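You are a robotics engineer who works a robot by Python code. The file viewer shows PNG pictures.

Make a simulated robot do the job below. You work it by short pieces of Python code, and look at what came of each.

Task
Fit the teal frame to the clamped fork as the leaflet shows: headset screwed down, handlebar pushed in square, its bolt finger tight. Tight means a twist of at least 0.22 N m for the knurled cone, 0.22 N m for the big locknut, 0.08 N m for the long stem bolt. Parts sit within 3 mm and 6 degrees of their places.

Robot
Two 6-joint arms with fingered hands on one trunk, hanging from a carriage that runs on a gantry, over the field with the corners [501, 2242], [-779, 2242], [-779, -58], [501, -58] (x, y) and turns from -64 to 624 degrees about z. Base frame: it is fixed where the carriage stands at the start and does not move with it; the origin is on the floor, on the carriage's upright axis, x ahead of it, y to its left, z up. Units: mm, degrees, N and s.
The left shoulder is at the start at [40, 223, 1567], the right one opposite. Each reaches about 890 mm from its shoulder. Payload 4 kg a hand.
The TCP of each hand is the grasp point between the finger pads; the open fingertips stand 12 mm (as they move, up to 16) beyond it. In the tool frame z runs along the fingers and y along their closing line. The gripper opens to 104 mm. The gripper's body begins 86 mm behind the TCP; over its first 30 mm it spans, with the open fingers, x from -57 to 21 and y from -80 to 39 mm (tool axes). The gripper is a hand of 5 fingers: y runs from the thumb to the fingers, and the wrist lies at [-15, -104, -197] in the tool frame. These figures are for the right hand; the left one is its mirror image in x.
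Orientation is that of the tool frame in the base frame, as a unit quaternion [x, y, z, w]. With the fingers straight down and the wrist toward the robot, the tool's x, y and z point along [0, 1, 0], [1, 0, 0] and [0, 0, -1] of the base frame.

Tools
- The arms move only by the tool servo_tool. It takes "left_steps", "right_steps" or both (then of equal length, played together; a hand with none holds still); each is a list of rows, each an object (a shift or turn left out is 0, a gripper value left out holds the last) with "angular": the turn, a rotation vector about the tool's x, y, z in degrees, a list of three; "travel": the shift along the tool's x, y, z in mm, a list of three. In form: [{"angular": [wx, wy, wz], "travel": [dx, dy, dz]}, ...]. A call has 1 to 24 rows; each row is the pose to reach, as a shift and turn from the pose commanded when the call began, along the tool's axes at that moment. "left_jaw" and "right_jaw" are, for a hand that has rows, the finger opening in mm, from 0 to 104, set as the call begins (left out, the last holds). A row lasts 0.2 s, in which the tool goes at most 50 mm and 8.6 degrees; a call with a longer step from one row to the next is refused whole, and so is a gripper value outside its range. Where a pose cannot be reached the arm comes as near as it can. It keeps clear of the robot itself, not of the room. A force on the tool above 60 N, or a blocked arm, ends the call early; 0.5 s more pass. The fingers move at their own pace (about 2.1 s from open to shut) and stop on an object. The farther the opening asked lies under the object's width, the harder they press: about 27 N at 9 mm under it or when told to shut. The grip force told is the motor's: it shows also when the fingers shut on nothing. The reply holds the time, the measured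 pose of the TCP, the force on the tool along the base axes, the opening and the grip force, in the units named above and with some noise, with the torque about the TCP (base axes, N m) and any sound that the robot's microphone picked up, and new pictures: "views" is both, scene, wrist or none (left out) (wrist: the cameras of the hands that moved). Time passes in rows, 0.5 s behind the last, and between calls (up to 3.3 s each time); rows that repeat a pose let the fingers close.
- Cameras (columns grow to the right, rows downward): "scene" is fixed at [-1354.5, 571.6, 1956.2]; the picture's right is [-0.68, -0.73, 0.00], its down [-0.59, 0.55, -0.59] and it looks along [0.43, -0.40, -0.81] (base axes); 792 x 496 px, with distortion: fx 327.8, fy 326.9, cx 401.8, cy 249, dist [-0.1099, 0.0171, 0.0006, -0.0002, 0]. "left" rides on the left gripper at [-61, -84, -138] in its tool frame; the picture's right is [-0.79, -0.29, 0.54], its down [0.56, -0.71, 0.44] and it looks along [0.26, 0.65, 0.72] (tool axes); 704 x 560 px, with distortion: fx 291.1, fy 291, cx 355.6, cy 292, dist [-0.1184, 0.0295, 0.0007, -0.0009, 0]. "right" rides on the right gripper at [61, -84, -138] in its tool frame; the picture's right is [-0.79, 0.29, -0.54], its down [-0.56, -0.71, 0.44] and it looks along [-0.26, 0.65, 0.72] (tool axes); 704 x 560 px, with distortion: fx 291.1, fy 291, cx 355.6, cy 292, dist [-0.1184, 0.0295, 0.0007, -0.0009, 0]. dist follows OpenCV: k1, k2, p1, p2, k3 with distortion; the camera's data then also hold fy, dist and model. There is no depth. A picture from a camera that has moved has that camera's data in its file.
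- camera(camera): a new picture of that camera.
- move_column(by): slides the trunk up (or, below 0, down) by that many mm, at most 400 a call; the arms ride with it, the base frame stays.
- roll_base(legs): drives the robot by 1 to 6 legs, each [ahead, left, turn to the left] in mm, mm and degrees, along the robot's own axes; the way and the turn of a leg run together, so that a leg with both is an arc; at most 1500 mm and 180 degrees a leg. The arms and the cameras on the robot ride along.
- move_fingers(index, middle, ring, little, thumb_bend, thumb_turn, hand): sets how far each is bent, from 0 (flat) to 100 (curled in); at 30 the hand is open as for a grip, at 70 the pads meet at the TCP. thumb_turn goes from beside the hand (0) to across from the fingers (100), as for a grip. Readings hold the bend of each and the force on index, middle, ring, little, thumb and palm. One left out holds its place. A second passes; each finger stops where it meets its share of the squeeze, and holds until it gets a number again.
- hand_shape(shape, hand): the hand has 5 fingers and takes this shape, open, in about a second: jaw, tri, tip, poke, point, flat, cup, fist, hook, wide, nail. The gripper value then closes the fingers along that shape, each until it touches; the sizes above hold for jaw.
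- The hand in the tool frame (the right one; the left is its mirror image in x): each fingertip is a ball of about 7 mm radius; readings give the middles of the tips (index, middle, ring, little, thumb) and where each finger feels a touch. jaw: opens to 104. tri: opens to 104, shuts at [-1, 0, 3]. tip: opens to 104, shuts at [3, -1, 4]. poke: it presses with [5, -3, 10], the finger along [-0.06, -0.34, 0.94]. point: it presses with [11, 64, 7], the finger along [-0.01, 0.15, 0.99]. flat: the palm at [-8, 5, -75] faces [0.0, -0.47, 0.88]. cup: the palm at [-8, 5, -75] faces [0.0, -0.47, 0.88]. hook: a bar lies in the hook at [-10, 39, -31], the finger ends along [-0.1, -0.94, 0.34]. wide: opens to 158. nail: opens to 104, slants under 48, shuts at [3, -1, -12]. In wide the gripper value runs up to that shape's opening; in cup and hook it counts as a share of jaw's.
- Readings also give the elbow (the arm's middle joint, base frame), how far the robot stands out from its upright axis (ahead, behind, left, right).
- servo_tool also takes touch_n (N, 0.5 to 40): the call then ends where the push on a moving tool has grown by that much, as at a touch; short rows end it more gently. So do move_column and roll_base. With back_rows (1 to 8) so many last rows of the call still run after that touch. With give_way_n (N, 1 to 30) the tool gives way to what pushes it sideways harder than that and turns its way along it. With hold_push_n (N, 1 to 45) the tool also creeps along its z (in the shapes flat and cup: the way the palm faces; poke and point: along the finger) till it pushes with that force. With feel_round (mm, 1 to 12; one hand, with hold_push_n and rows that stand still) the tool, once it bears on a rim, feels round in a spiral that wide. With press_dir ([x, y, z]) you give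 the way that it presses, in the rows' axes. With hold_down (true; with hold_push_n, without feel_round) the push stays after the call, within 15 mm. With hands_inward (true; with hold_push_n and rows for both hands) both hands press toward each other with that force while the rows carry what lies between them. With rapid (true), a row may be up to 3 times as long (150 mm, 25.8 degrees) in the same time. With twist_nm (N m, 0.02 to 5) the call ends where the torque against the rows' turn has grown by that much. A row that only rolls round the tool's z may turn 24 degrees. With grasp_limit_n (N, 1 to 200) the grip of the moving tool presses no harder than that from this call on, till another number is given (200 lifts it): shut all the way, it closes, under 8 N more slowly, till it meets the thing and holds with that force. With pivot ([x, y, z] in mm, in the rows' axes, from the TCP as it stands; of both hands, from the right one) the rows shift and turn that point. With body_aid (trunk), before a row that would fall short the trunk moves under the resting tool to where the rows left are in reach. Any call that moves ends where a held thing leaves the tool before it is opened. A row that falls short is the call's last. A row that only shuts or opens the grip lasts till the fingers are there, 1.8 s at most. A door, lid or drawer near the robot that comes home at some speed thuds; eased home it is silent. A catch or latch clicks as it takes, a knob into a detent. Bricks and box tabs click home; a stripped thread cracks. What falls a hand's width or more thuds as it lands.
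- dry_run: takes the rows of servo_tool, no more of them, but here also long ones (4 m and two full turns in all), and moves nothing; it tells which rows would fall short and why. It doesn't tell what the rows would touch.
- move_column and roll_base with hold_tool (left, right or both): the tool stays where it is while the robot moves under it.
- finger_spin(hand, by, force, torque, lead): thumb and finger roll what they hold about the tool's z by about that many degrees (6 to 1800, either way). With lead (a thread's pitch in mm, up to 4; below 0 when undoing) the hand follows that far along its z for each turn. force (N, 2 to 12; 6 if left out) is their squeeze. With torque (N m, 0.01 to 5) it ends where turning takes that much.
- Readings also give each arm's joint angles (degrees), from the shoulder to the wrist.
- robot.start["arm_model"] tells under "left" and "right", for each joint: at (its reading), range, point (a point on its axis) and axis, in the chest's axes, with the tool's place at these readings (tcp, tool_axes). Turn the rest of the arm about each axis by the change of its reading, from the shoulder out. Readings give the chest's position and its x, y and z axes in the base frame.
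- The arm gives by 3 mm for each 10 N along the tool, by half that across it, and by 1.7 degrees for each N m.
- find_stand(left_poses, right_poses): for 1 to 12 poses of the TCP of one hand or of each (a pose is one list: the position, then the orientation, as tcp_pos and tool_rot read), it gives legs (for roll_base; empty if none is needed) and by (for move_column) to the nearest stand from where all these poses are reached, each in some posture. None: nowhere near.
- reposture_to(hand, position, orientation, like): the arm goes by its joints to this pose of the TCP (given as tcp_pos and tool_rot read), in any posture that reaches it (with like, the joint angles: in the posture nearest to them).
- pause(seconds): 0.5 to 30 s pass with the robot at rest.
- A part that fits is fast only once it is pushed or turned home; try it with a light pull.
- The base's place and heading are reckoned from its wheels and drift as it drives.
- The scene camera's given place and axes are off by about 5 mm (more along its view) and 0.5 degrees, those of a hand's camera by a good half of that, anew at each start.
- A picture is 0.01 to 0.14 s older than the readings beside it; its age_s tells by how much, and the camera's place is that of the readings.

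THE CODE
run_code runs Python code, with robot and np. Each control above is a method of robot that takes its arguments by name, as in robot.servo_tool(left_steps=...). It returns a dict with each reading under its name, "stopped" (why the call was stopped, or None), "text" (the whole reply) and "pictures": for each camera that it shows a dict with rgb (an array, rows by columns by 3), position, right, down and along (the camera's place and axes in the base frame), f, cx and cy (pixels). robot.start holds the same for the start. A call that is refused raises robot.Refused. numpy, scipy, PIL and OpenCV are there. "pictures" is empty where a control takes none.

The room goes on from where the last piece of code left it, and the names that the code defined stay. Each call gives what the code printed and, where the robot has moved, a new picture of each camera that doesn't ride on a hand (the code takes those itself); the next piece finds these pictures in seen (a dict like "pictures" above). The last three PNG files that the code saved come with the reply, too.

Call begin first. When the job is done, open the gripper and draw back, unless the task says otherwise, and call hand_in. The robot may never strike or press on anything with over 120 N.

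Request:
begin()

```text
The code runs in /workdir/runs/start0.
clock: 0.0
left_tcp_pos: [592.6, 424.7, 1115.8]
left_tool_rot: [0.707, 0.707, 0.0, -0.001]
left_ft_force: [0.0, 0.4, -0.6]
left_wrist_torque: [-0.01, -0.01, -0.01]
left_finger_gap: 103.8
left_gripper_force: 0.1
left_shape: jaw
left_bend: [30.0, 30.0, 30.0, 30.0, 30.0, 98.0]
left_finger forces: [0.0, 0.0, 0.0, 0.0, 0.0, 0.1]
left_fingertips: [[-10.9, 57.6, 3.0], [9.4, 59.3, 4.3], [31.0, 59.0, 0.9], [54.9, 55.7, -18.0], [-0.2, -58.4, 1.1]]
left_joint angles: [21.3, 21.2, 0.0, 80.1, 22.5, -65.1, -3.9]
left_elbow: [185.9, 345.7, 1277.9]
right_tcp_pos: [370.6, -508.5, 1115.8]
right_tool_rot: [0.707, 0.707, 0.0, -0.001]
right_ft_force: [0.3, 0.2, 0.0]
right_wrist_torque: [-0.01, -0.01, -0.05]
right_finger_gap: 103.6
right_gripper_force: 0.0
right_shape: jaw
right_bend: [30.0, 30.0, 30.0, 30.0, 30.0, 98.0]
right_finger forces: [0.1, 0.1, 0.0, 0.0, 0.0, 0.0]
right_fingertips: [[10.7, 58.0, 2.9], [-10.0, 59.4, 3.3], [-31.2, 59.4, -0.1], [-55.7, 53.9, -18.3], [0.4, -59.1, 2.2]]
right_joint angles: [-45.8, 75.8, 0.0, 108.5, 19.6, -21.4, 57.4]
right_elbow: [-1.4, -557.6, 1484.5]
trunk travel left (down, up): [-740.0, 60.0]
robot x, y, heading: [-2.0, 1.6, -0.0]
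stands out: [668.0, 94.0, 487.0, 627.0]
chest position: [-0.1, 0.1, 1567.2]
chest axes: [[1.0, 0.0, 0.0], [0.0, 1.0, 0.0], [0.0, 0.0, 1.0]]
at 0 s; pictures: scene
```

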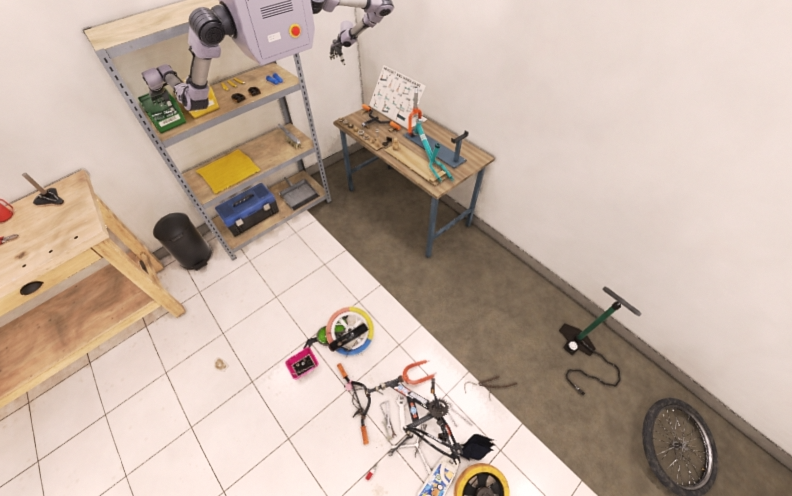

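```python
import numpy as np, cv2, json
from PIL import Image
print(robot.start.keys())
for k,v in robot.start.items():
    if k not in('pictures','text'): print(k,v)
p=robot.start['pictures']['scene']
print({k:v for k,v in p.items() if k!='rgb'})
im=Image.fromarray(p['rgb']).crop((320,50,510,220)).resize((190*6,170*6),Image.LANCZOS); im.save('a.png')
print([m for m in dir(robot) if not m.startswith('_')])
```

```text
dict_keys(['stopped', 'text', 'clock', 'left_tcp_pos', 'left_tool_rot', 'left_ft_force', 'left_wrist_torque', 'left_finger_gap', 'left_gripper_force', 'left_shape', 'left_bend', 'left_finger forces', 'left_fingertips', 'left_joint angles', 'left_elbow', 'right_tcp_pos', 'right_tool_rot', 'right_ft_force', 'right_wrist_torque', 'right_finger_gap', 'right_gripper_force', 'right_shape', 'right_bend', 'right_finger forces', 'right_fingertips', 'right_joint angles', 'right_elbow', 'trunk travel left (down, up)', 'robot x, y, heading', 'stands out', 'chest position', 'chest axes', 'pictures', 'arm_model'])
stopped None
clock 0.0
left_tcp_pos [592.6, 424.7, 1115.8]
left_tool_rot [0.707, 0.707, 0.0, -0.001]
left_ft_force [0.0, 0.4, -0.6]
left_wrist_torque [-0.01, -0.01, -0.01]
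left_finger_gap 103.8
left_gripper_force 0.1
left_shape jaw
left_bend [30.0, 30.0, 30.0, 30.0, 30.0, 98.0]
left_finger forces [0.0, 0.0, 0.0, 0.0, 0.0, 0.1]
left_fingertips [[-10.9, 57.6, 3.0], [9.4, 59.3, 4.3], [31.0, 59.0, 0.9], [54.9, 55.7, -18.0], [-0.2, -58.4, 1.1]]
left_joint angles [21.3, 21.2, 0.0, 80.1, 22.5, -65.1, -3.9]
left_elbow [185.9, 345.7, 1277.9]
right_tcp_pos [370.6, -508.5, 1115.8]
right_tool_rot [0.707, 0.707, 0.0, -0.001]
right_ft_force [0.3, 0.2, 0.0]
right_wrist_torque [-0.01, -0.01, -0.05]
right_finger_gap 103.6
right_gripper_force 0.0
right_shape jaw
right_bend [30.0, 30.0, 30.0, 30.0, 30.0, 98.0]
right_finger forces [0.1, 0.1, 0.0, 0.0, 0.0, 0.0]
right_fingertips [[10.7, 58.0, 2.9], [-10.0, 59.4, 3.3], [-31.2, 59.4, -0.1], [-55.7, 53.9, -18.3], [0.4, -59.1, 2.2]]
right_joint angles [-45.8, 75.8, 0.0, 108.5, 19.6, -21.4, 57.4]
right_elbow [-1.4, -557.6, 1484.5]
trunk travel left (down, up) [-740.0, 60.0]
robot x, y, heading [-2.0, 1.6, -0.0]
stands out [668.0, 94.0, 487.0, 627.0]
chest position [-0.1, 0.1, 1567.2]
chest axes [[1.0, 0.0, 0.0], [0.0, 1.0, 0.0], [0.0, 0.0, 1.0]]
arm_model {'left': {'at': [21.29, 21.19, 0.0, 80.14, 22.55, -65.13, -3.91], 'range': [[-66.0, 170.0], [-23.0, 147.0], [0.0, 0.0], [2.0, 144.0], [-164.0, 164.0], [-115.0, 115.0], [-172.0, 172.0]], 'point': [[40.0, 152.4, 0.0], [40.0, 223.0, 0.0], [74.9, 260.3, -89.7], [184.7, 347.4, -288.0], [286.4, 364.3, -295.1], [488.0, 439.7, -253.8], [521.1, 439.7, -297.7]], 'axis': [[0.0, -1.0, 0.0], [0.9318, 0.0, 0.363], [0.0, 0.0, 0.0], [0.1312, -0.9324, -0.3368], [-0.976, -0.0619, -0.2089], [0.0545, -0.9977, 0.041], [-0.6018, -0.0001, 0.7986]], 'slides': [False, False, False, False, False, False, False], 'tcp': [592.4, 424.7, -451.0], 'tool_axes': [[-0.0001, 1.0, 0.0], [1.0, 0.0001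, 0.0], [0.0, 0.0, -1.0]]}, 'right': {'at': [-45.8, 75.83, 0.0, 108.49, 19.56, -21.36, 57.41], 'range': [[-66.0, 170.0], [-23.0, 147.0], [0.0, 0.0], [2.0, 144.0], [-164.0, 164.0], [-115.0, 115.0], [-172.0, 172.0]], 'point': [[40.0, -152.3, 0.0], [40.0, -223.0, 0.0], [21.9, -323.1, -17.6], [0.7, -556.6, -80.4], [73.2, -554.1, -154.1], [265.9, -523.2, -253.8], [299.0, -523.1, -297.7]], 'axis': [[0.0, -1.0, 0.0], [-0.6971, 0.0, 0.717], [0.0, 0.0, 0.0], [0.6951, -0.2449, 0.6759], [0.7168, 0.3075, -0.6258], [0.6733, -0.5385, 0.5066], [0.6016, 0.0006, -0.7988]], 'slides': [False, False, False, False, False, False, False], 'tcp': [370.2, -508.1, -451.1], 'tool_axes': [[-0.0005, 1.0, 0.0004], [1.0, 0.0005, -0.0003], [-0.0003, 0.0004, -1.0]]}}
{'position': array([-1354.5,   571.6,  1956.2]), 'right': array([-0.6804, -0.7328,  0.    ]), 'down': array([-0.5928,  0.5504, -0.5879]), 'along': array([ 0.4308, -0.4   , -0.8089]), 'f': 327.8, 'cx': 401.8, 'cy': 249.0, 'fy': 326.9, 'dist': array([-0.1099,  0.0171,  0.0006, -0.0002,  0.    ]), 'model': 'radial', 'age_s': 0.112}
['Refused', 'start']
at 0 s; pictures: a.png
```

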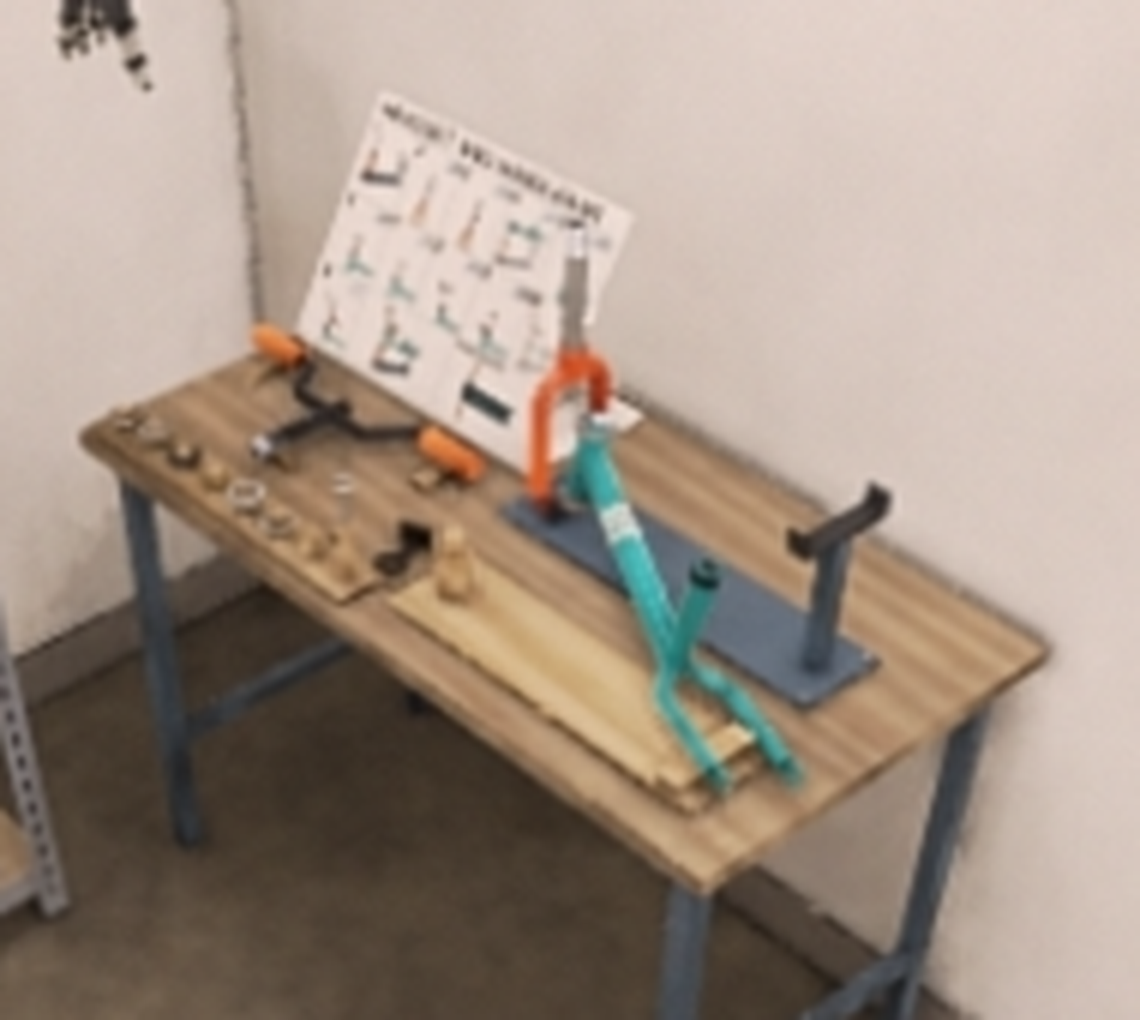

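```python
from scipy.spatial.transform import Rotation as Rot
def ray(p,u,v):
    K=np.array([[p['f'],0,p['cx']],[0,p.get('fy',p['f']),p['cy']],[0,0,1.]])
    d=np.array(p.get('dist',np.zeros(5)),float)
    x=cv2.undistortPointsIter(np.array([[[u,v]]],float),K,d,None,None,(3,100,1e-9))[0,0]
    r=x[0]*np.array(p['right'])+x[1]*np.array(p['down'])+np.array(p['along'])
    return np.array(p['position'],float), r/np.linalg.norm(r)
def onz(p,u,v,z):
    o,r=ray(p,u,v); return o+r*(z-o[2])/r[2]
def proj(p,X):
    X=np.atleast_2d(np.array(X,float))-np.array(p['position'])
    c=np.stack([X@np.array(p['right']),X@np.array(p['down']),X@np.array(p['along'])],1)
    K=np.array([[p['f'],0,p['cx']],[0,p.get('fy',p['f']),p['cy']],[0,0,1.]])
    uv,_=cv2.projectPoints(c,np.zeros(3),np.zeros(3),K,np.array(p['dist'],float))
    return uv[:,0,:]
def tri(obs):
    A=np.zeros((3,3));b=np.zeros(3);rs=[]
    for p,u,v in obs:
        o,r=ray(p,u,v);M=np.eye(3)-np.outer(r,r);A+=M;b+=M@o;rs.append((o,M))
    X=np.linalg.solve(A,b)
    return X,[round(float(np.linalg.norm(M@(X-o))),1) for o,M in rs]
np.set_printoptions(precision=1,suppress=True,linewidth=150)
S0=robot.start['pictures']['scene']
def cr(u,v): return 320+u/6,50+v/6
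print('feet',onz(S0,429,256,0),onz(S0,470,225,0),onz(S0,351,190,0))
for z in (700,750,800,850):
    print(z,[onz(S0,*cr(*q),z) for q in [(80,435),(705,885),(1050,650)]])
for c in ('left','right'):
    r=robot.camera(camera=c); Image.fromarray(r['pictures'][c]['rgb']).save(c+'.png')
    print({k:v for k,v in r['pictures'][c].items() if k!='rgb'})
print(r.keys())
```

```text
feet [-493.5 -497.7    0. ] [-505.5 -946.3    0. ] [ 441.6 -503.1    0. ]
700 [array([ 412.8, -434.2,  700. ]), array([-564.5, -423.8,  700. ]), array([-570.3, -928.7,  700. ])]
750 [array([ 342.5, -394.2,  750. ]), array([-596. , -384.2,  750. ]), array([-601.5, -869. ,  750. ])]
800 [array([ 272.1, -354.1,  800. ]), array([-627.4, -344.6,  800. ]), array([-632.7, -809.2,  800. ])]
850 [array([ 201.8, -314.1,  850. ]), array([-658.9, -304.9,  850. ]), array([-664. , -749.5,  850. ])]
{'position': array([ 508.2,  363.9, 1254.4]), 'right': array([-0.3, -0.8, -0.5]), 'down': array([-0.7,  0.6, -0.4]), 'along': array([ 0.6,  0.3, -0.7]), 'f': 291.1, 'cx': 355.6, 'cy': 292.0, 'fy': 291.0, 'dist': array([-0.1,  0. ,  0. , -0. ,  0. ]), 'model': 'radial', 'age_s': 0.126}
{'position': array([ 285.9, -447.6, 1252.4]), 'right': array([ 0.3, -0.8,  0.5]), 'down': array([-0.7, -0.6, -0.4]), 'along': array([ 0.6, -0.3, -0.7]), 'f': 291.1, 'cx': 355.6, 'cy': 292.0, 'fy': 291.0, 'dist': array([-0.1,  0. ,  0. , -0. ,  0. ]), 'model': 'radial', 'age_s': 0.108}
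dict_keys(['stopped', 'text', 'taken', 'pictures'])
at 0 s; pictures: left.png, right.png
```

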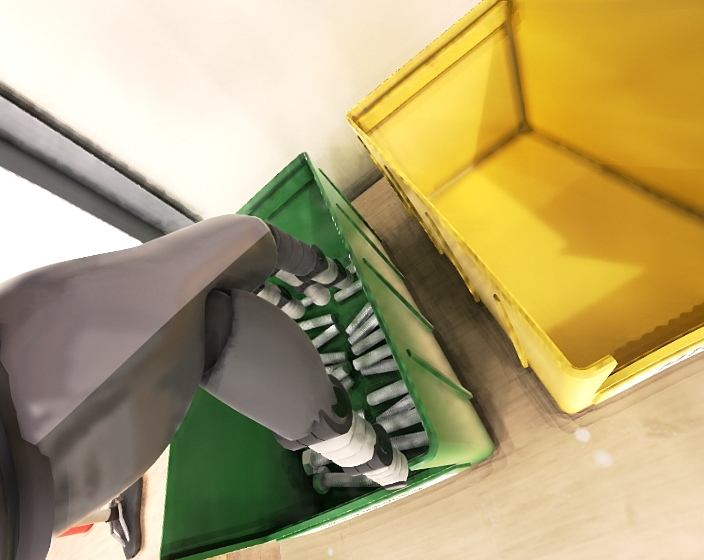

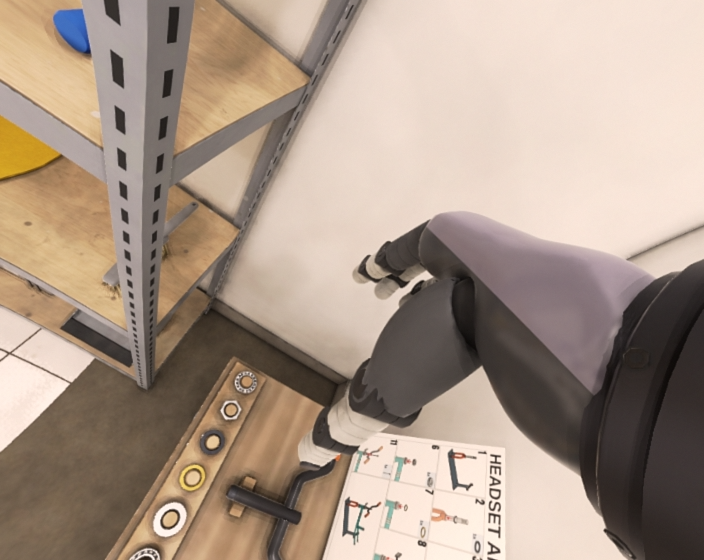

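```python
print('shelf feet',onz(S0,233,258,0),onz(S0,330,202,0))
print('wood bench foot',onz(S0,180,314,0),onz(S0,158,270,0))
print('bin',onz(S0,197,265,0))
print('wall',onz(S0,560,290,0),onz(S0,790,490,0),onz(S0,150,250,0), onz(S0,350,160,0))
for nm,q in dict(top=(86,32),s2=(163,148),s3=(200,212)).items():
    o,r=ray(S0,*q); t=(585-o[0])/r[0]; print(nm,o+t*r)
im=Image.fromarray(S0['rgb']).crop((60,0,420,270)).resize((360*3,270*3),Image.LANCZOS); im.save('a.png')
```

```text
shelf feet [482.2 581.7   0. ] [ 448.1 -288.1    0. ]
wood bench foot [ 310.2 1076.1    0. ] [ 788.6 1075.5    0. ]
bin [616.3 820.5  -0. ]
wall [-1317.7  -960.6    -0. ] [-2929.6  -839.3     0. ] [1031.6 1064.5   -0. ] [ 770.4 -742.1    0. ]
top [ 585.   569.4 1546.5]
s2 [585.  556.8 932.4]
s3 [585.  584.9 429.7]
at 0 s; pictures: a.png
```

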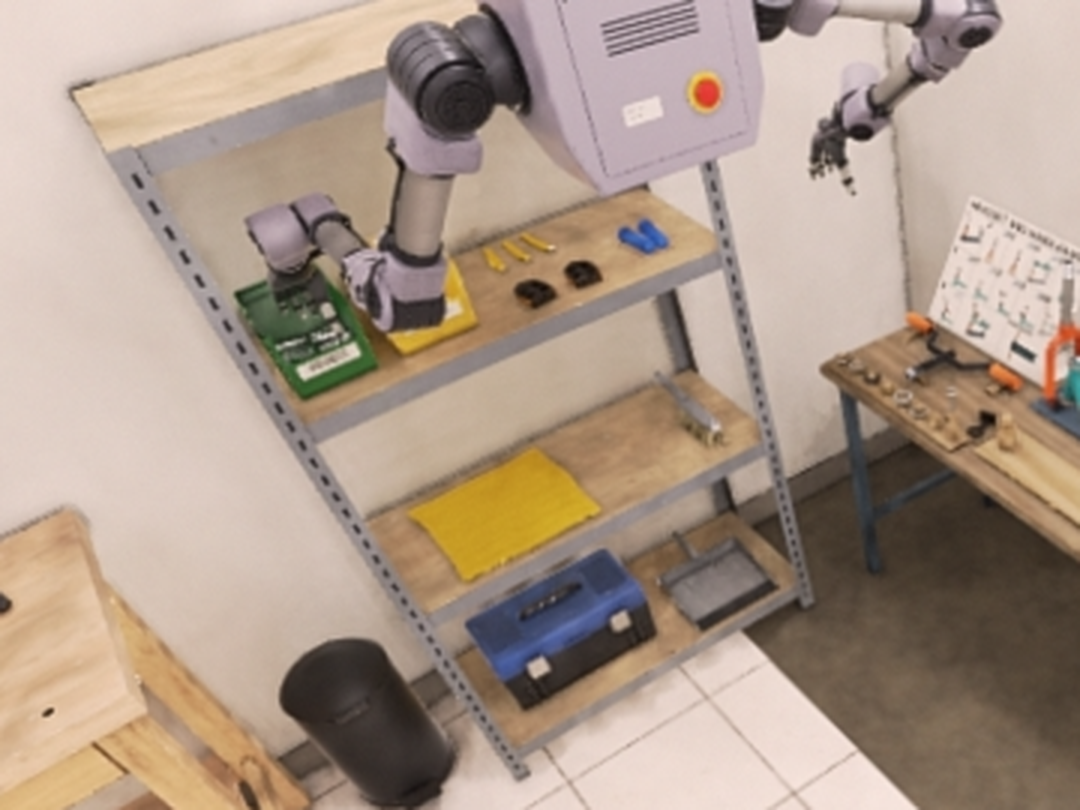

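```python
ST=dict(robot.start)
LOG=[]
def upd(r):
    for k,v in r.items():
        if k not in('pictures','text'): ST[k]=v
    LOG.append(r.get('text'))
    return r
def brief(r,h=None):
    s=f"t={r.get('clock')} stop={r.get('stopped')}"
    for hh in ([h] if h else ['left','right']):
        if hh+'_tcp_pos' in r:
            s+=f"\n {hh}: pos={r[hh+'_tcp_pos']} F={r[hh+'_ft_force']} T={r[hh+'_wrist_torque']} gap={r[hh+'_finger_gap']} g={r[hh+'_gripper_force']} ff={r.get(hh+'_finger forces')}"
    print(s)
r=upd(robot.move_column(by=25)); brief(r)
r=upd(robot.roll_base(legs=[[-260,0,0]],touch_n=8)); print(r['text'])
```

```text
t=1.0 stop=None
 left: pos=[593.3, 424.6, 1139.5] F=[0.3, -0.1, 0.3] T=[-0.01, -0.01, -0.02] gap=103.8 g=0.1 ff=[0.0, 0.0, 0.0, 0.0, 0.1, 0.0]
 right: pos=[371.3, -509.2, 1140.5] F=[0.3, -0.1, 0.2] T=[-0.01, 0.0, 0.04] gap=103.6 g=0.0 ff=[0.0, 0.0, 0.0, 0.0, 0.0, 0.0]
clock: 6.6
left_tcp_pos: [332.4, 426.5, 1141.4]
left_tool_rot: [0.706, 0.709, -0.001, -0.001]
left_ft_force: [-0.7, -0.2, -0.7]
left_wrist_torque: [0.01, -0.03, 0.04]
left_finger_gap: 103.8
left_gripper_force: 0.0
left_shape: jaw
left_bend: [30.0, 30.0, 30.0, 30.0, 30.0, 98.0]
left_finger forces: [0.0, 0.0, 0.0, 0.0, 0.1, 0.0]
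left_fingertips: [[-10.9, 57.6, 3.0], [9.4, 59.3, 4.3], [31.0, 59.0, 0.9], [54.9, 55.7, -18.0], [-0.2, -58.4, 1.1]]
left_joint angles: [21.3, 21.2, 0.0, 80.2, 22.5, -65.2, -3.9]
left_elbow: [-76.9, 349.8, 1302.0]
right_tcp_pos: [113.1, -507.0, 1140.9]
right_tool_rot: [0.705, 0.71, 0.001, 0.0]
right_ft_force: [0.1, 0.6, -0.2]
right_wrist_torque: [0.01, -0.01, -0.01]
right_finger_gap: 103.6
right_gripper_force: 0.0
right_shape: jaw
right_bend: [30.0, 30.0, 30.0, 30.0, 30.0, 98.0]
right_finger forces: [0.0, 0.0, 0.1, 0.0, 0.1, 0.0]
right_fingertips: [[10.7, 58.0, 2.9], [-10.0, 59.4, 3.3], [-31.2, 59.4, -0.1], [-55.7, 53.9, -18.3], [0.4, -59.1, 2.2]]
right_joint angles: [-45.8, 75.9, 0.0, 108.5, 19.5, -21.3, 57.5]
right_elbow: [-256.4, -557.2, 1511.4]
trunk travel left (down, up): [-765.0, 35.0]
robot x, y, heading: [-258.7, -1.6, 0.4]
stands out: [668.0, 94.0, 487.0, 627.0]
chest position: [-259.1, -0.5, 1591.0]
chest axes: [[1.0, 0.0046, -0.0003], [-0.0046, 1.0, 0.0], [0.0003, 0.0, 1.0]]
at 7 s; pictures: scene
```

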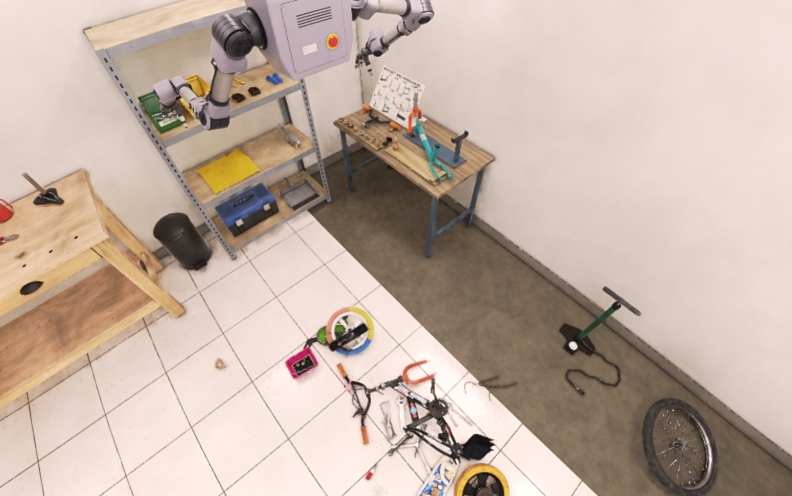

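```python
def pose(h): return np.array(ST[h+'_tcp_pos'],float), Rot.from_quat(ST[h+'_tool_rot'])
def rows_to(h,P,R=None,v=35.,w=7.,start=None,nmin=1):
    p0,R0=start if start is not None else pose(h)
    if R is None: R=R0
    d=R0.inv().apply(np.array(P,float)-p0); rv=np.degrees((R0.inv()*R).as_rotvec())
    n=max(nmin,int(np.ceil(max(np.linalg.norm(d)/v,np.linalg.norm(rv)/w))))
    return [dict(travel=(d*(i/n)).tolist(),angular=(rv*(i/n)).tolist()) for i in range(1,n+1)]
def servo(h,rows,jaw=None,**kw):
    a={h+'_steps':rows}
    if jaw is not None: a[h+'_jaw']=jaw
    return upd(robot.servo_tool(**a,**kw))
def move(h,P,R=None,v=35.,w=7.,jaw=None,quiet=False,**kw):
    if R is None: R=pose(h)[1]
    for it in range(12):
        rows=rows_to(h,P,R,v,w)
        last=len(rows)<=24
        r=servo(h,rows[:24],jaw=jaw,**kw)
        if r['stopped'] or last: break
    p,Rr=pose(h)
    e=np.linalg.norm(p-np.array(P)); ea=np.degrees((Rr.inv()*R).magnitude())
    if not quiet or r['stopped'] or e>4 or ea>2:
        print(f"{h} at {p} err {e:.1f}mm {ea:.1f}deg F={r[h+'_ft_force']} gap={r[h+'_finger_gap']} stop={r['stopped']}")
    return r
def dry(h,P,R=None):
    rows=rows_to(h,P,R,v=200,w=30)
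    r=robot.dry_run(**{h+'_steps':rows}); print(r['text']); return r
def snap(c,name=None):
    r=robot.camera(camera=c); p=r['pictures'][c]
    if name: Image.fromarray(p['rgb']).save(name+'.png')
    return p
r=upd(robot.roll_base(legs=[[-180,480,0]])); brief(r); print(r['robot x, y, heading'])
cx,cy,hd=ST['robot x, y, heading']
Rd=Rot.from_quat([0.7071,0.7071,0,0])
move('left',[cx+400,cy+260,1200],Rd)
move('right',[cx+400,cy-260,1200],Rd)
print(ST['left_joint angles'],ST['right_joint angles'],ST['stands out'],ST['left_elbow'],ST['right_elbow'])
```

```text
t=9.8 stop=None
 left: pos=[149.8, 896.9, 1140.4] F=[-0.8, 0.2, 0.7] T=[0.03, 0.02, 0.03] gap=103.8 g=0.1 ff=[0.0, 0.1, 0.0, 0.1, 0.0, 0.1]
 right: pos=[-72.0, -35.0, 1141.6] F=[-0.5, 0.2, 0.3] T=[-0.03, -0.02, -0.05] gap=103.6 g=0.1 ff=[0.0, 0.0, 0.1, 0.0, 0.0, 0.0]
[-440.7, 474.3, 0.1]
left at [ -41.8  735.1 1202. ] err 2.4mm 0.0deg F=[-0.4, -0.6, -0.5] gap=103.8 stop=None
right at [ -39.8  212.3 1198.3] err 2.8mm 0.2deg F=[-0.9, 1.0, -0.3] gap=103.8 stop=None
[-6.7, -3.3, 0.0, 132.1, -2.4, -88.3, -2.2] [-7.0, -3.4, 0.0, 131.3, -2.4, -87.3, -2.2] [479.0, 94.0, 324.0, 323.0] [-411.8, 674.2, 1248.2] [-413.0, 268.3, 1249.3]
at 15 s; pictures: scene
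```

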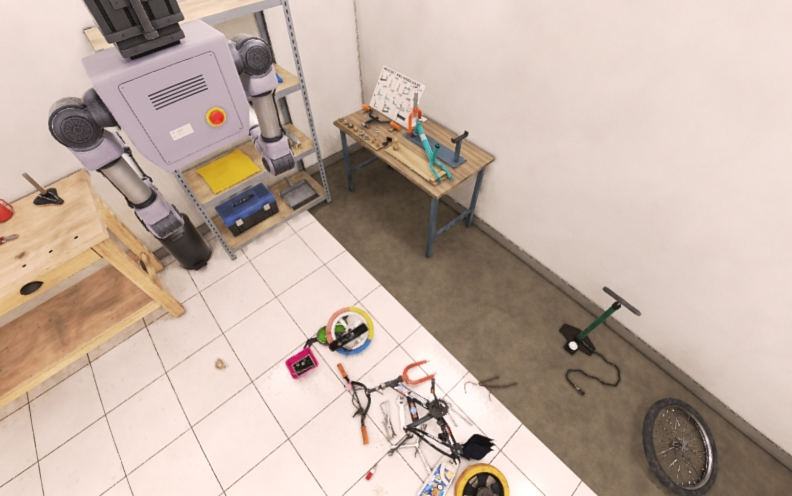

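```python
r=upd(robot.roll_base(legs=[[0,0,135],[0,0,135]])); print(r['robot x, y, heading'],r['stopped'])
def goto_base(x,y,hd=270,**kw):
    cx,cy,h=ST['robot x, y, heading']
    c,s=np.cos(np.radians(h)),np.sin(np.radians(h))
    dx,dy=x-cx,y-cy
    dh=(hd-h+180)%360-180
    r=upd(robot.roll_base(legs=[[float(c*dx+s*dy),float(-s*dx+c*dy),float(dh)]],**kw))
    print('base',r['robot x, y, heading'],r['stopped'],r['chest position']); return r
goto_base(-20,0); brief(ST)
print(ST['left_tool_rot'],ST['right_tool_rot'])
pl=snap('left','left');pr=snap('right','right')
```

```text
[-445.2, 471.7, -96.7] None
base [-18.7, 11.0, -96.4] None [-17.0, 9.4, 1591.5]
t=30.3 stop=None
 left: pos=[199.6, -418.6, 1201.6] F=[0.4, 0.4, 0.2] T=[0.04, 0.01, 0.02] gap=103.8 g=0.1 ff=[0.1, 0.1, 0.0, 0.0, 0.1, 0.1]
 right: pos=[-319.4, -362.5, 1197.6] F=[0.3, 0.3, -0.1] T=[0.0, -0.01, -0.01] gap=103.8 g=0.1 ff=[0.1, 0.1, 0.0, 0.0, 0.1, 0.1]
[0.998, -0.055, -0.001, -0.001] [0.998, -0.055, 0.0, 0.0]
at 30 s; pictures: scene, left.png, right.png
```

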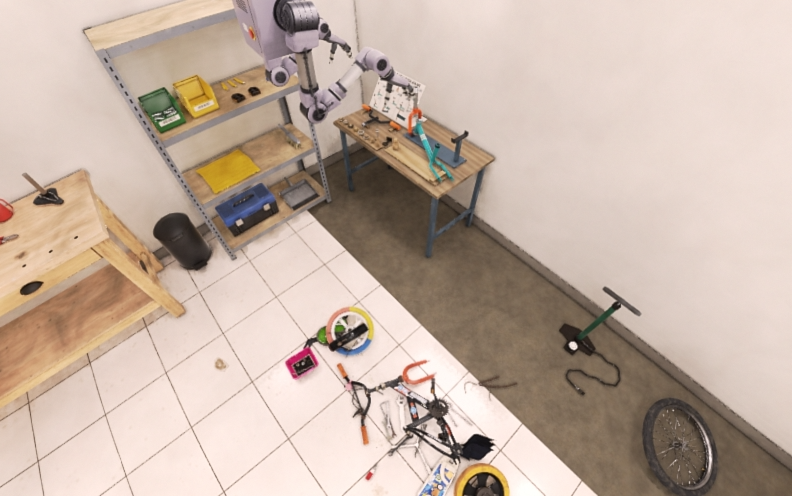

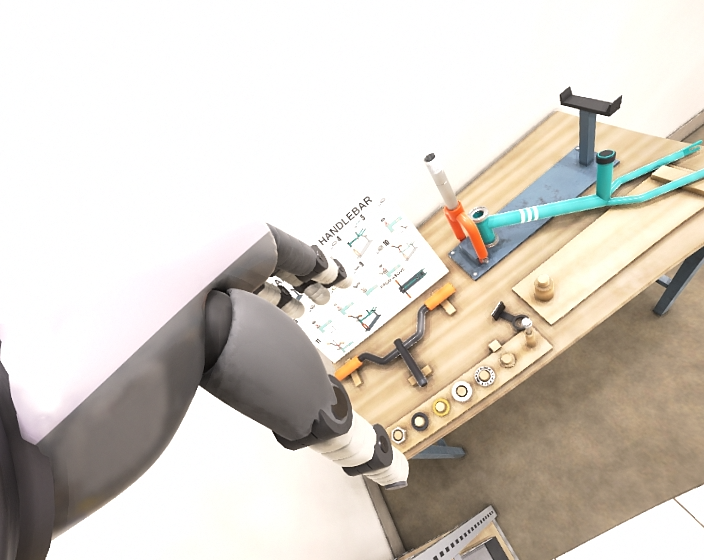

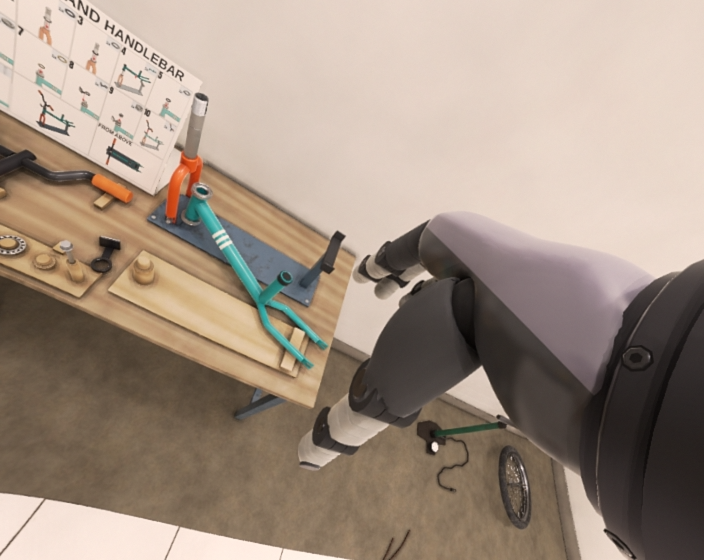

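```python
print(LOG[-1][-400:])
pts={'steerer':((430,157),(201,97)),'headtube':((480,214),(202,191)),'seat':((606,153),(285,276)),'peg':((543,279),(143,259)),'bolt':((526,322),(66,245)),'bearing':((485,376),(10,244))}
for k,(a,b) in pts.items(): print(k,*tri([(pl,*a),(pr,*b)]))
print(proj(S0,[tri([(pl,430,157),(pr,201,97)])[0]]), cr(577,230))
print(proj(S0,[tri([(pl,606,153),(pr,285,276)])[0]]), cr(705,572))
```

```text
-18.3], [0.4, -59.1, 2.2]]
right_joint angles: [-6.9, -3.7, 0.0, 131.3, -2.6, -87.3, -2.4]
right_elbow: [-219.3, 3.3, 1246.1]
trunk travel left (down, up): [-765.0, 35.0]
robot x, y, heading: [-18.7, 11.0, -96.4]
stands out: [479.0, 94.0, 324.0, 323.0]
chest position: [-17.0, 9.4, 1591.5]
chest axes: [[-0.1107, -0.9938, -0.0002], [0.9938, -0.1107, -0.0001], [0.0001, -0.0002, 1.0]]
cut short: leg 1
steerer [ -17.8 -784.3  999.6] [2.5, 2.5]
headtube [ -62.7 -774.9  794.7] [0.4, 0.4]
seat [-314.1 -673.1  807.7] [1.2, 1.2]
peg [ -51.4 -581.6  744.3] [2.0, 2.0]
bolt [  42.9 -518.7  786. ] [1.0, 1.0]
bearing [ 164.3 -518.1  676. ] [2.8, 2.8]
[[415.9  85.2]] (416.1666666666667, 88.33333333333334)
[[437.  141.3]] (437.5, 145.33333333333331)
at 30 s; pictures: none, as the robot has not moved
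```

```python
print(LOG[-2][-200:])
r=upd(robot.roll_base(legs=[[0,0,6.4]])); print(r['text'][-330:])
def view(p,target,fov=40,size=900,up=(0,0,1),name=None,grid=None):
    # re-render as a pinhole camera looking at target
    o=np.array(p['position'],float); a=np.array(target,float)-o; a/=np.linalg.norm(a)
    rt=np.cross(a,np.array(up,float)); rt/=np.linalg.norm(rt); dn=np.cross(a,rt)
    W,H=(size,size) if np.isscalar(size) else size
    f=W/2/np.tan(np.radians(fov/2))
    u,v=np.meshgrid(np.arange(W)-(W-1)/2,np.arange(H)-(H-1)/2)
    D=a+u[...,None]/f*rt+v[...,None]/f*dn
    x=D@np.array(p['right']);y=D@np.array(p['down']);z=D@np.array(p['along'])
    z=np.maximum(z,1e-3);x/=z;y/=z;r2=x*x+y*y
    k1,k2,p1,p2,k3=p['dist'];k=1+k1*r2+k2*r2*r2+k3*r2**3
    mx=(x*k+2*p1*x*y+p2*(r2+2*x*x))*p['f']+p['cx'];my=(y*k+p1*(r2+2*y*y)+2*p2*x*y)*p['fy']+p['cy']
    img=cv2.remap(p['rgb'],mx.astype('f4'),my.astype('f4'),cv2.INTER_CUBIC)
    q=dict(rgb=img,position=o,right=rt,down=dn,along=a,f=f,fy=f,cx=(W-1)/2,cy=(H-1)/2,dist=np.zeros(5))
    if name: Image.fromarray(img).save(name+'.png')
    return q
CAM={}
for h in ('left','right'):
    p=snap(h); P,R=pose(h)
    Rc=Rot.from_matrix(np.stack([p['right'],p['down'],p['along']],1))
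    CAM[h]=(R.inv().apply(p['position']-P),R.inv()*Rc)
    print(CAM[h][0],CAM[h][1].as_matrix().round(3).tolist())
    view(p,[0,-650,750],fov=80,size=(1100,800),name=h)
```

```text
: [-445.2, 471.7, -96.7]
stands out: [479.0, 94.0, 324.0, 322.0]
chest position: [-442.4, 472.9, 1591.5]
chest axes: [[-0.1108, -0.9938, 0.0], [0.9938, -0.1108, 0.0], [0.0, 0.0, 1.0]]
cut short: leg 2
3.7, 0.0, 131.3, -2.6, -87.3, -2.4]
right_elbow: [-219.3, 3.3, 1246.1]
trunk travel left (down, up): [-765.0, 35.0]
robot x, y, heading: [-18.5, 10.8, -96.4]
stands out: [479.0, 94.0, 324.0, 322.0]
chest position: [-16.7, 9.0, 1591.5]
chest axes: [[-0.1107, -0.9939, 0.0], [0.9939, -0.1107, 0.0], [0.0, 0.0, 1.0]]
cut short: leg 1
[ -62.1  -84.4 -138.7] [[-0.787, 0.56, 0.259], [-0.288, -0.705, 0.649], [0.546, 0.436, 0.715]]
[  60.6  -85.2 -136.4] [[-0.79, -0.557, -0.257], [0.288, -0.706, 0.647], [-0.542, 0.437, 0.718]]
at 31 s; pictures: scene, left.png, right.png
```

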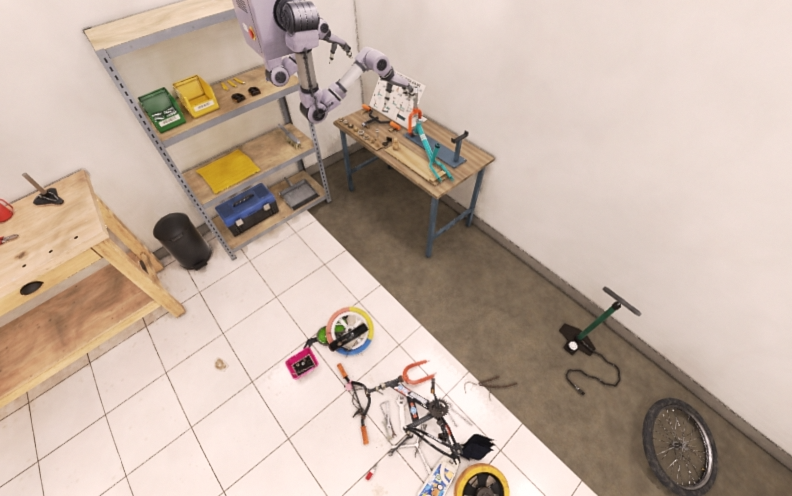

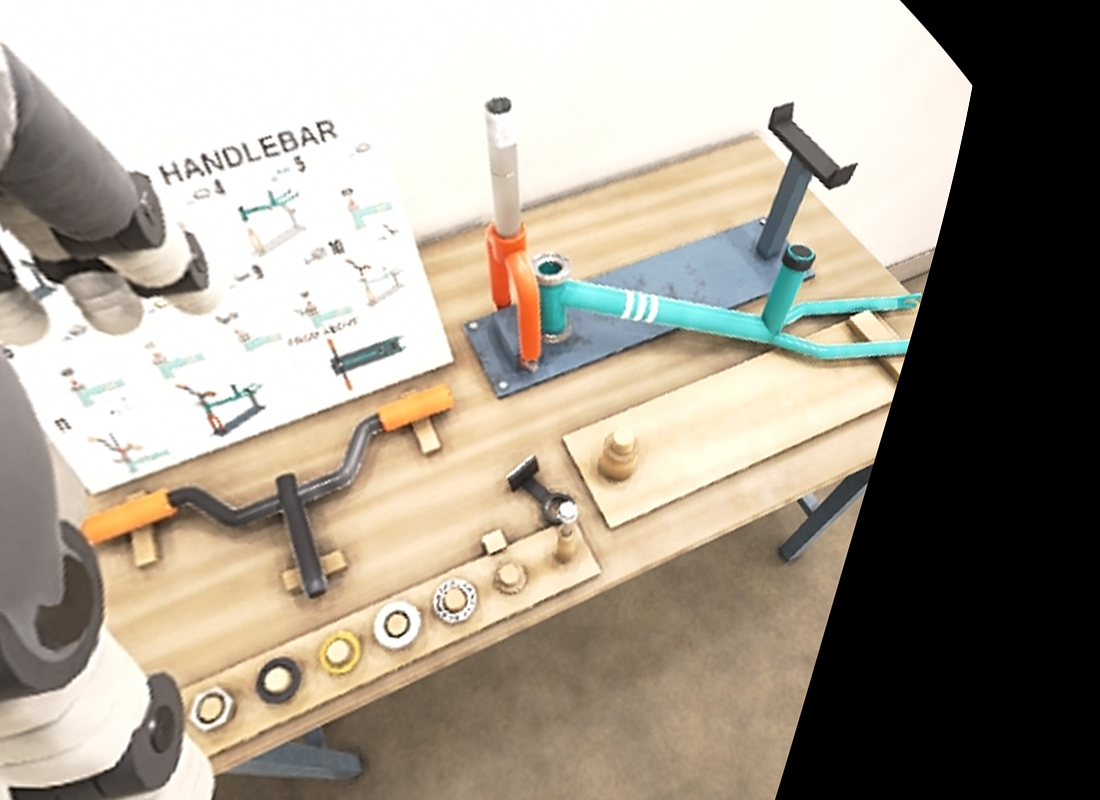

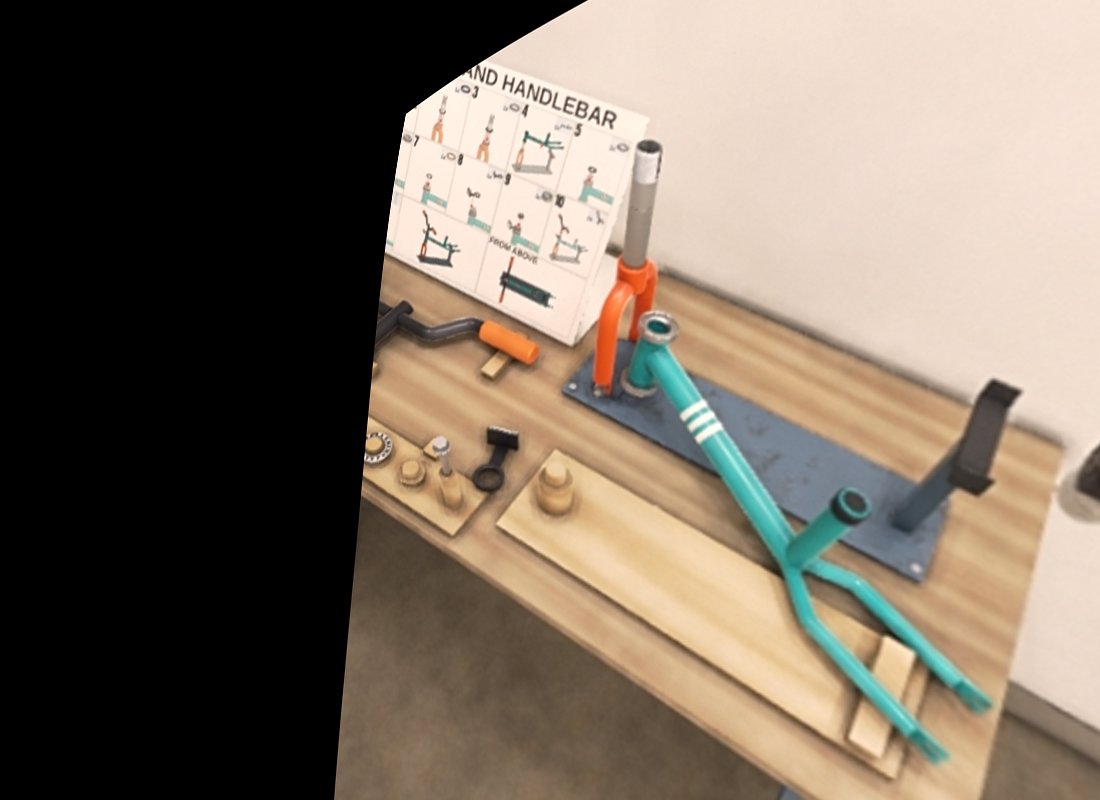

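```python
import time,datetime
goto_base(-300,420,hd=-96.4)
r=upd(robot.roll_base(legs=[[0,0,-177],[0,0,-176.6]])); print(r['robot x, y, heading'],r['stopped'],r['text'][-40:])
goto_base(-20,-30,hd=-90); print(LOG[-1][-200:]); brief(ST)
```

```text
base [-305.0, 413.3, -96.8] None [-303.5, 414.3, 1592.1]
[-303.3, 415.0, -91.4] None , -0.0226, -0.0001], [0.0001, 0.0, 1.0]]
base [-10.2, -19.3, -89.8] None [-10.2, -23.2, 1592.2]
, y, heading: [-10.2, -19.3, -89.8]
stands out: [479.0, 94.0, 323.0, 323.0]
chest position: [-10.2, -23.2, 1592.2]
chest axes: [[0.0015, -1.0, -0.0002], [1.0, 0.0015, -0.0002], [0.0002, -0.0002, 1.0]]
t=51.9 stop=None
 left: pos=[251.1, -424.2, 1202.1] F=[0.3, 0.8, 0.1] T=[-0.01, 0.02, -0.02] gap=103.8 g=0.0 ff=[0.1, 0.0, 0.0, 0.0, 0.0, 0.0]
 right: pos=[-268.9, -424.0, 1198.3] F=[-0.2, 0.7, -0.2] T=[-0.01, 0.0, -0.02] gap=103.8 g=0.0 ff=[0.0, 0.0, 0.1, 0.0, 0.0, 0.1]
at 52 s; pictures: scene
```

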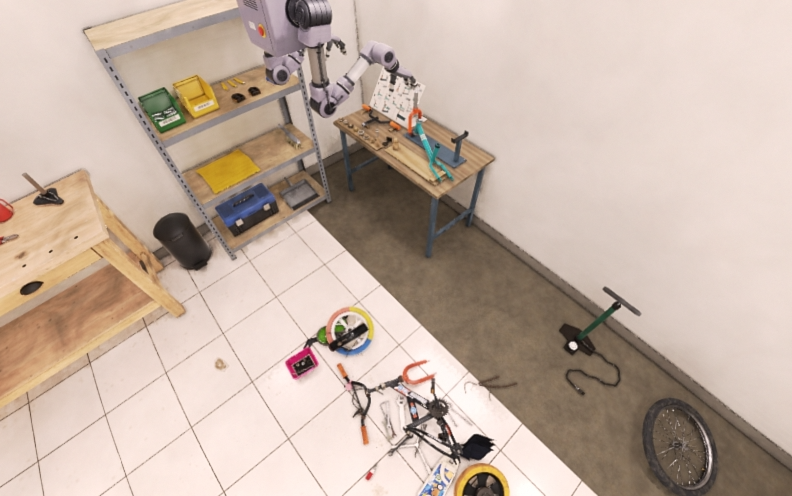

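```python
RD=Rot.from_matrix(np.array([[1,0,0],[0,-1,0],[0,0,-1.]]).T)  # fingers down, wrist toward robot (heading -90)
def Rz(a): return Rot.from_euler('z',a,degrees=True)
def Rx(a): return Rot.from_euler('x',a,degrees=True)
def Ry(a): return Rot.from_euler('y',a,degrees=True)
A_l=snap('left');A_r=snap('right')
r=upd(robot.move_column(by=-150)); brief(r)
move('left',[260,-560,980],RD)
B_l=snap('left','left')
print(ST['left_elbow'],ST['stands out'])
view(B_l,[200,-830,790],fov=80,size=(1100,800),name='a');
```

```text
t=54.3 stop=None
 left: pos=[251.2, -423.4, 1052.6] F=[-0.2, 0.3, 1.3] T=[-0.03, -0.02, -0.01] gap=103.8 g=0.0 ff=[0.1, 0.0, 0.1, 0.0, 0.0, 0.0]
 right: pos=[-269.0, -426.2, 1048.7] F=[-0.1, -0.3, 0.0] T=[-0.01, 0.0, 0.03] gap=103.8 g=0.0 ff=[0.0, 0.1, 0.0, 0.0, 0.1, 0.0]
left at [ 258.3 -556.1  980. ] err 4.3mm 0.1deg F=[-0.4, -0.4, 0.4] gap=103.8 stop=None
[208.7, -152.4, 1106.5] [610.0, 94.0, 330.0, 322.0]
at 56 s; pictures: scene, left.png, a.png
```

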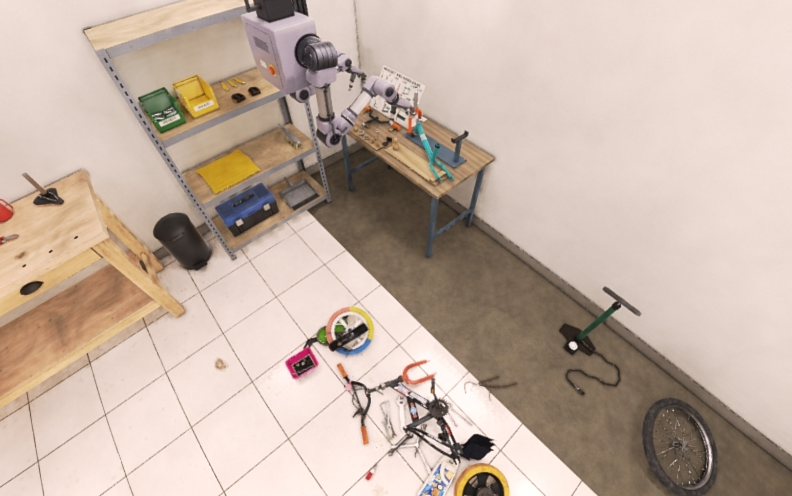

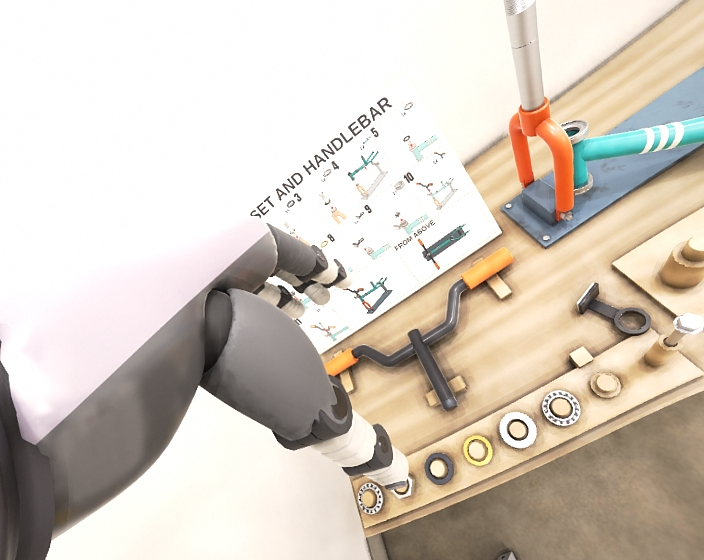

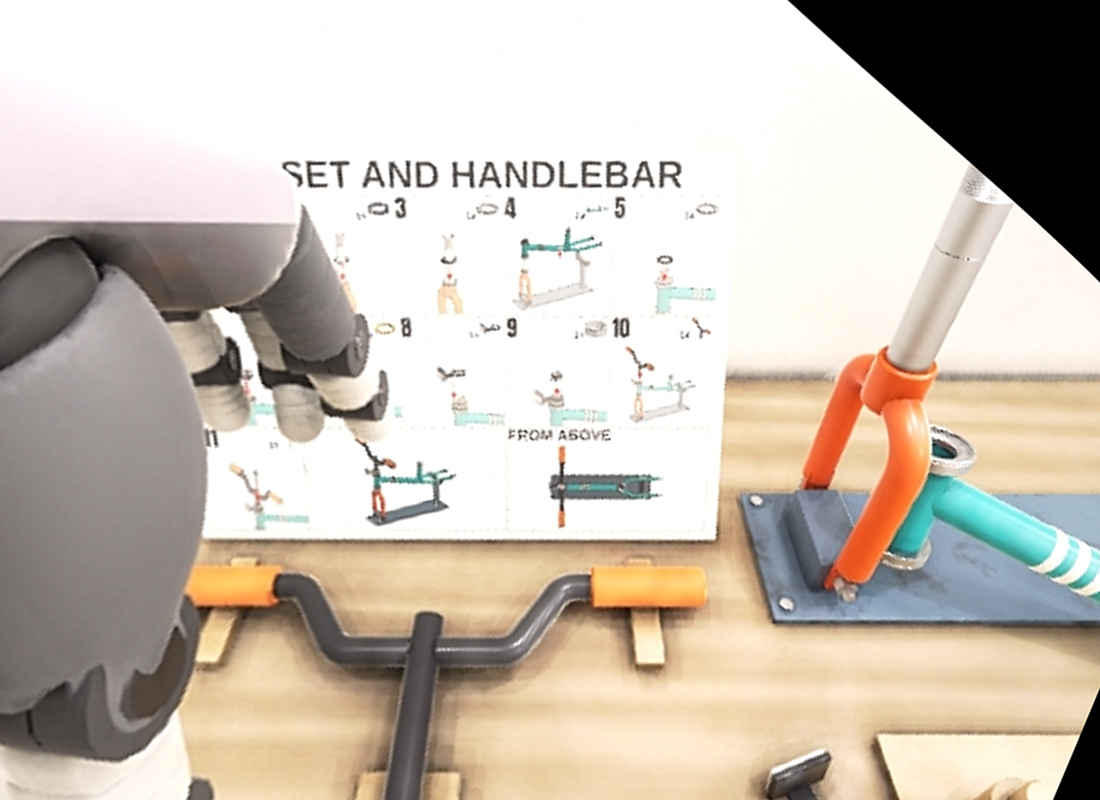

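```python
VBl=view(B_l,[200,-830,790],fov=80,size=(1100,800))
VAl=view(A_l,[100,-720,750],fov=70,size=(1100,800),name='a')
VAr=view(A_r,[-100,-720,750],fov=80,size=(1100,800),name='b')
```

```text
at 56 s; pictures: a.png, b.png
```

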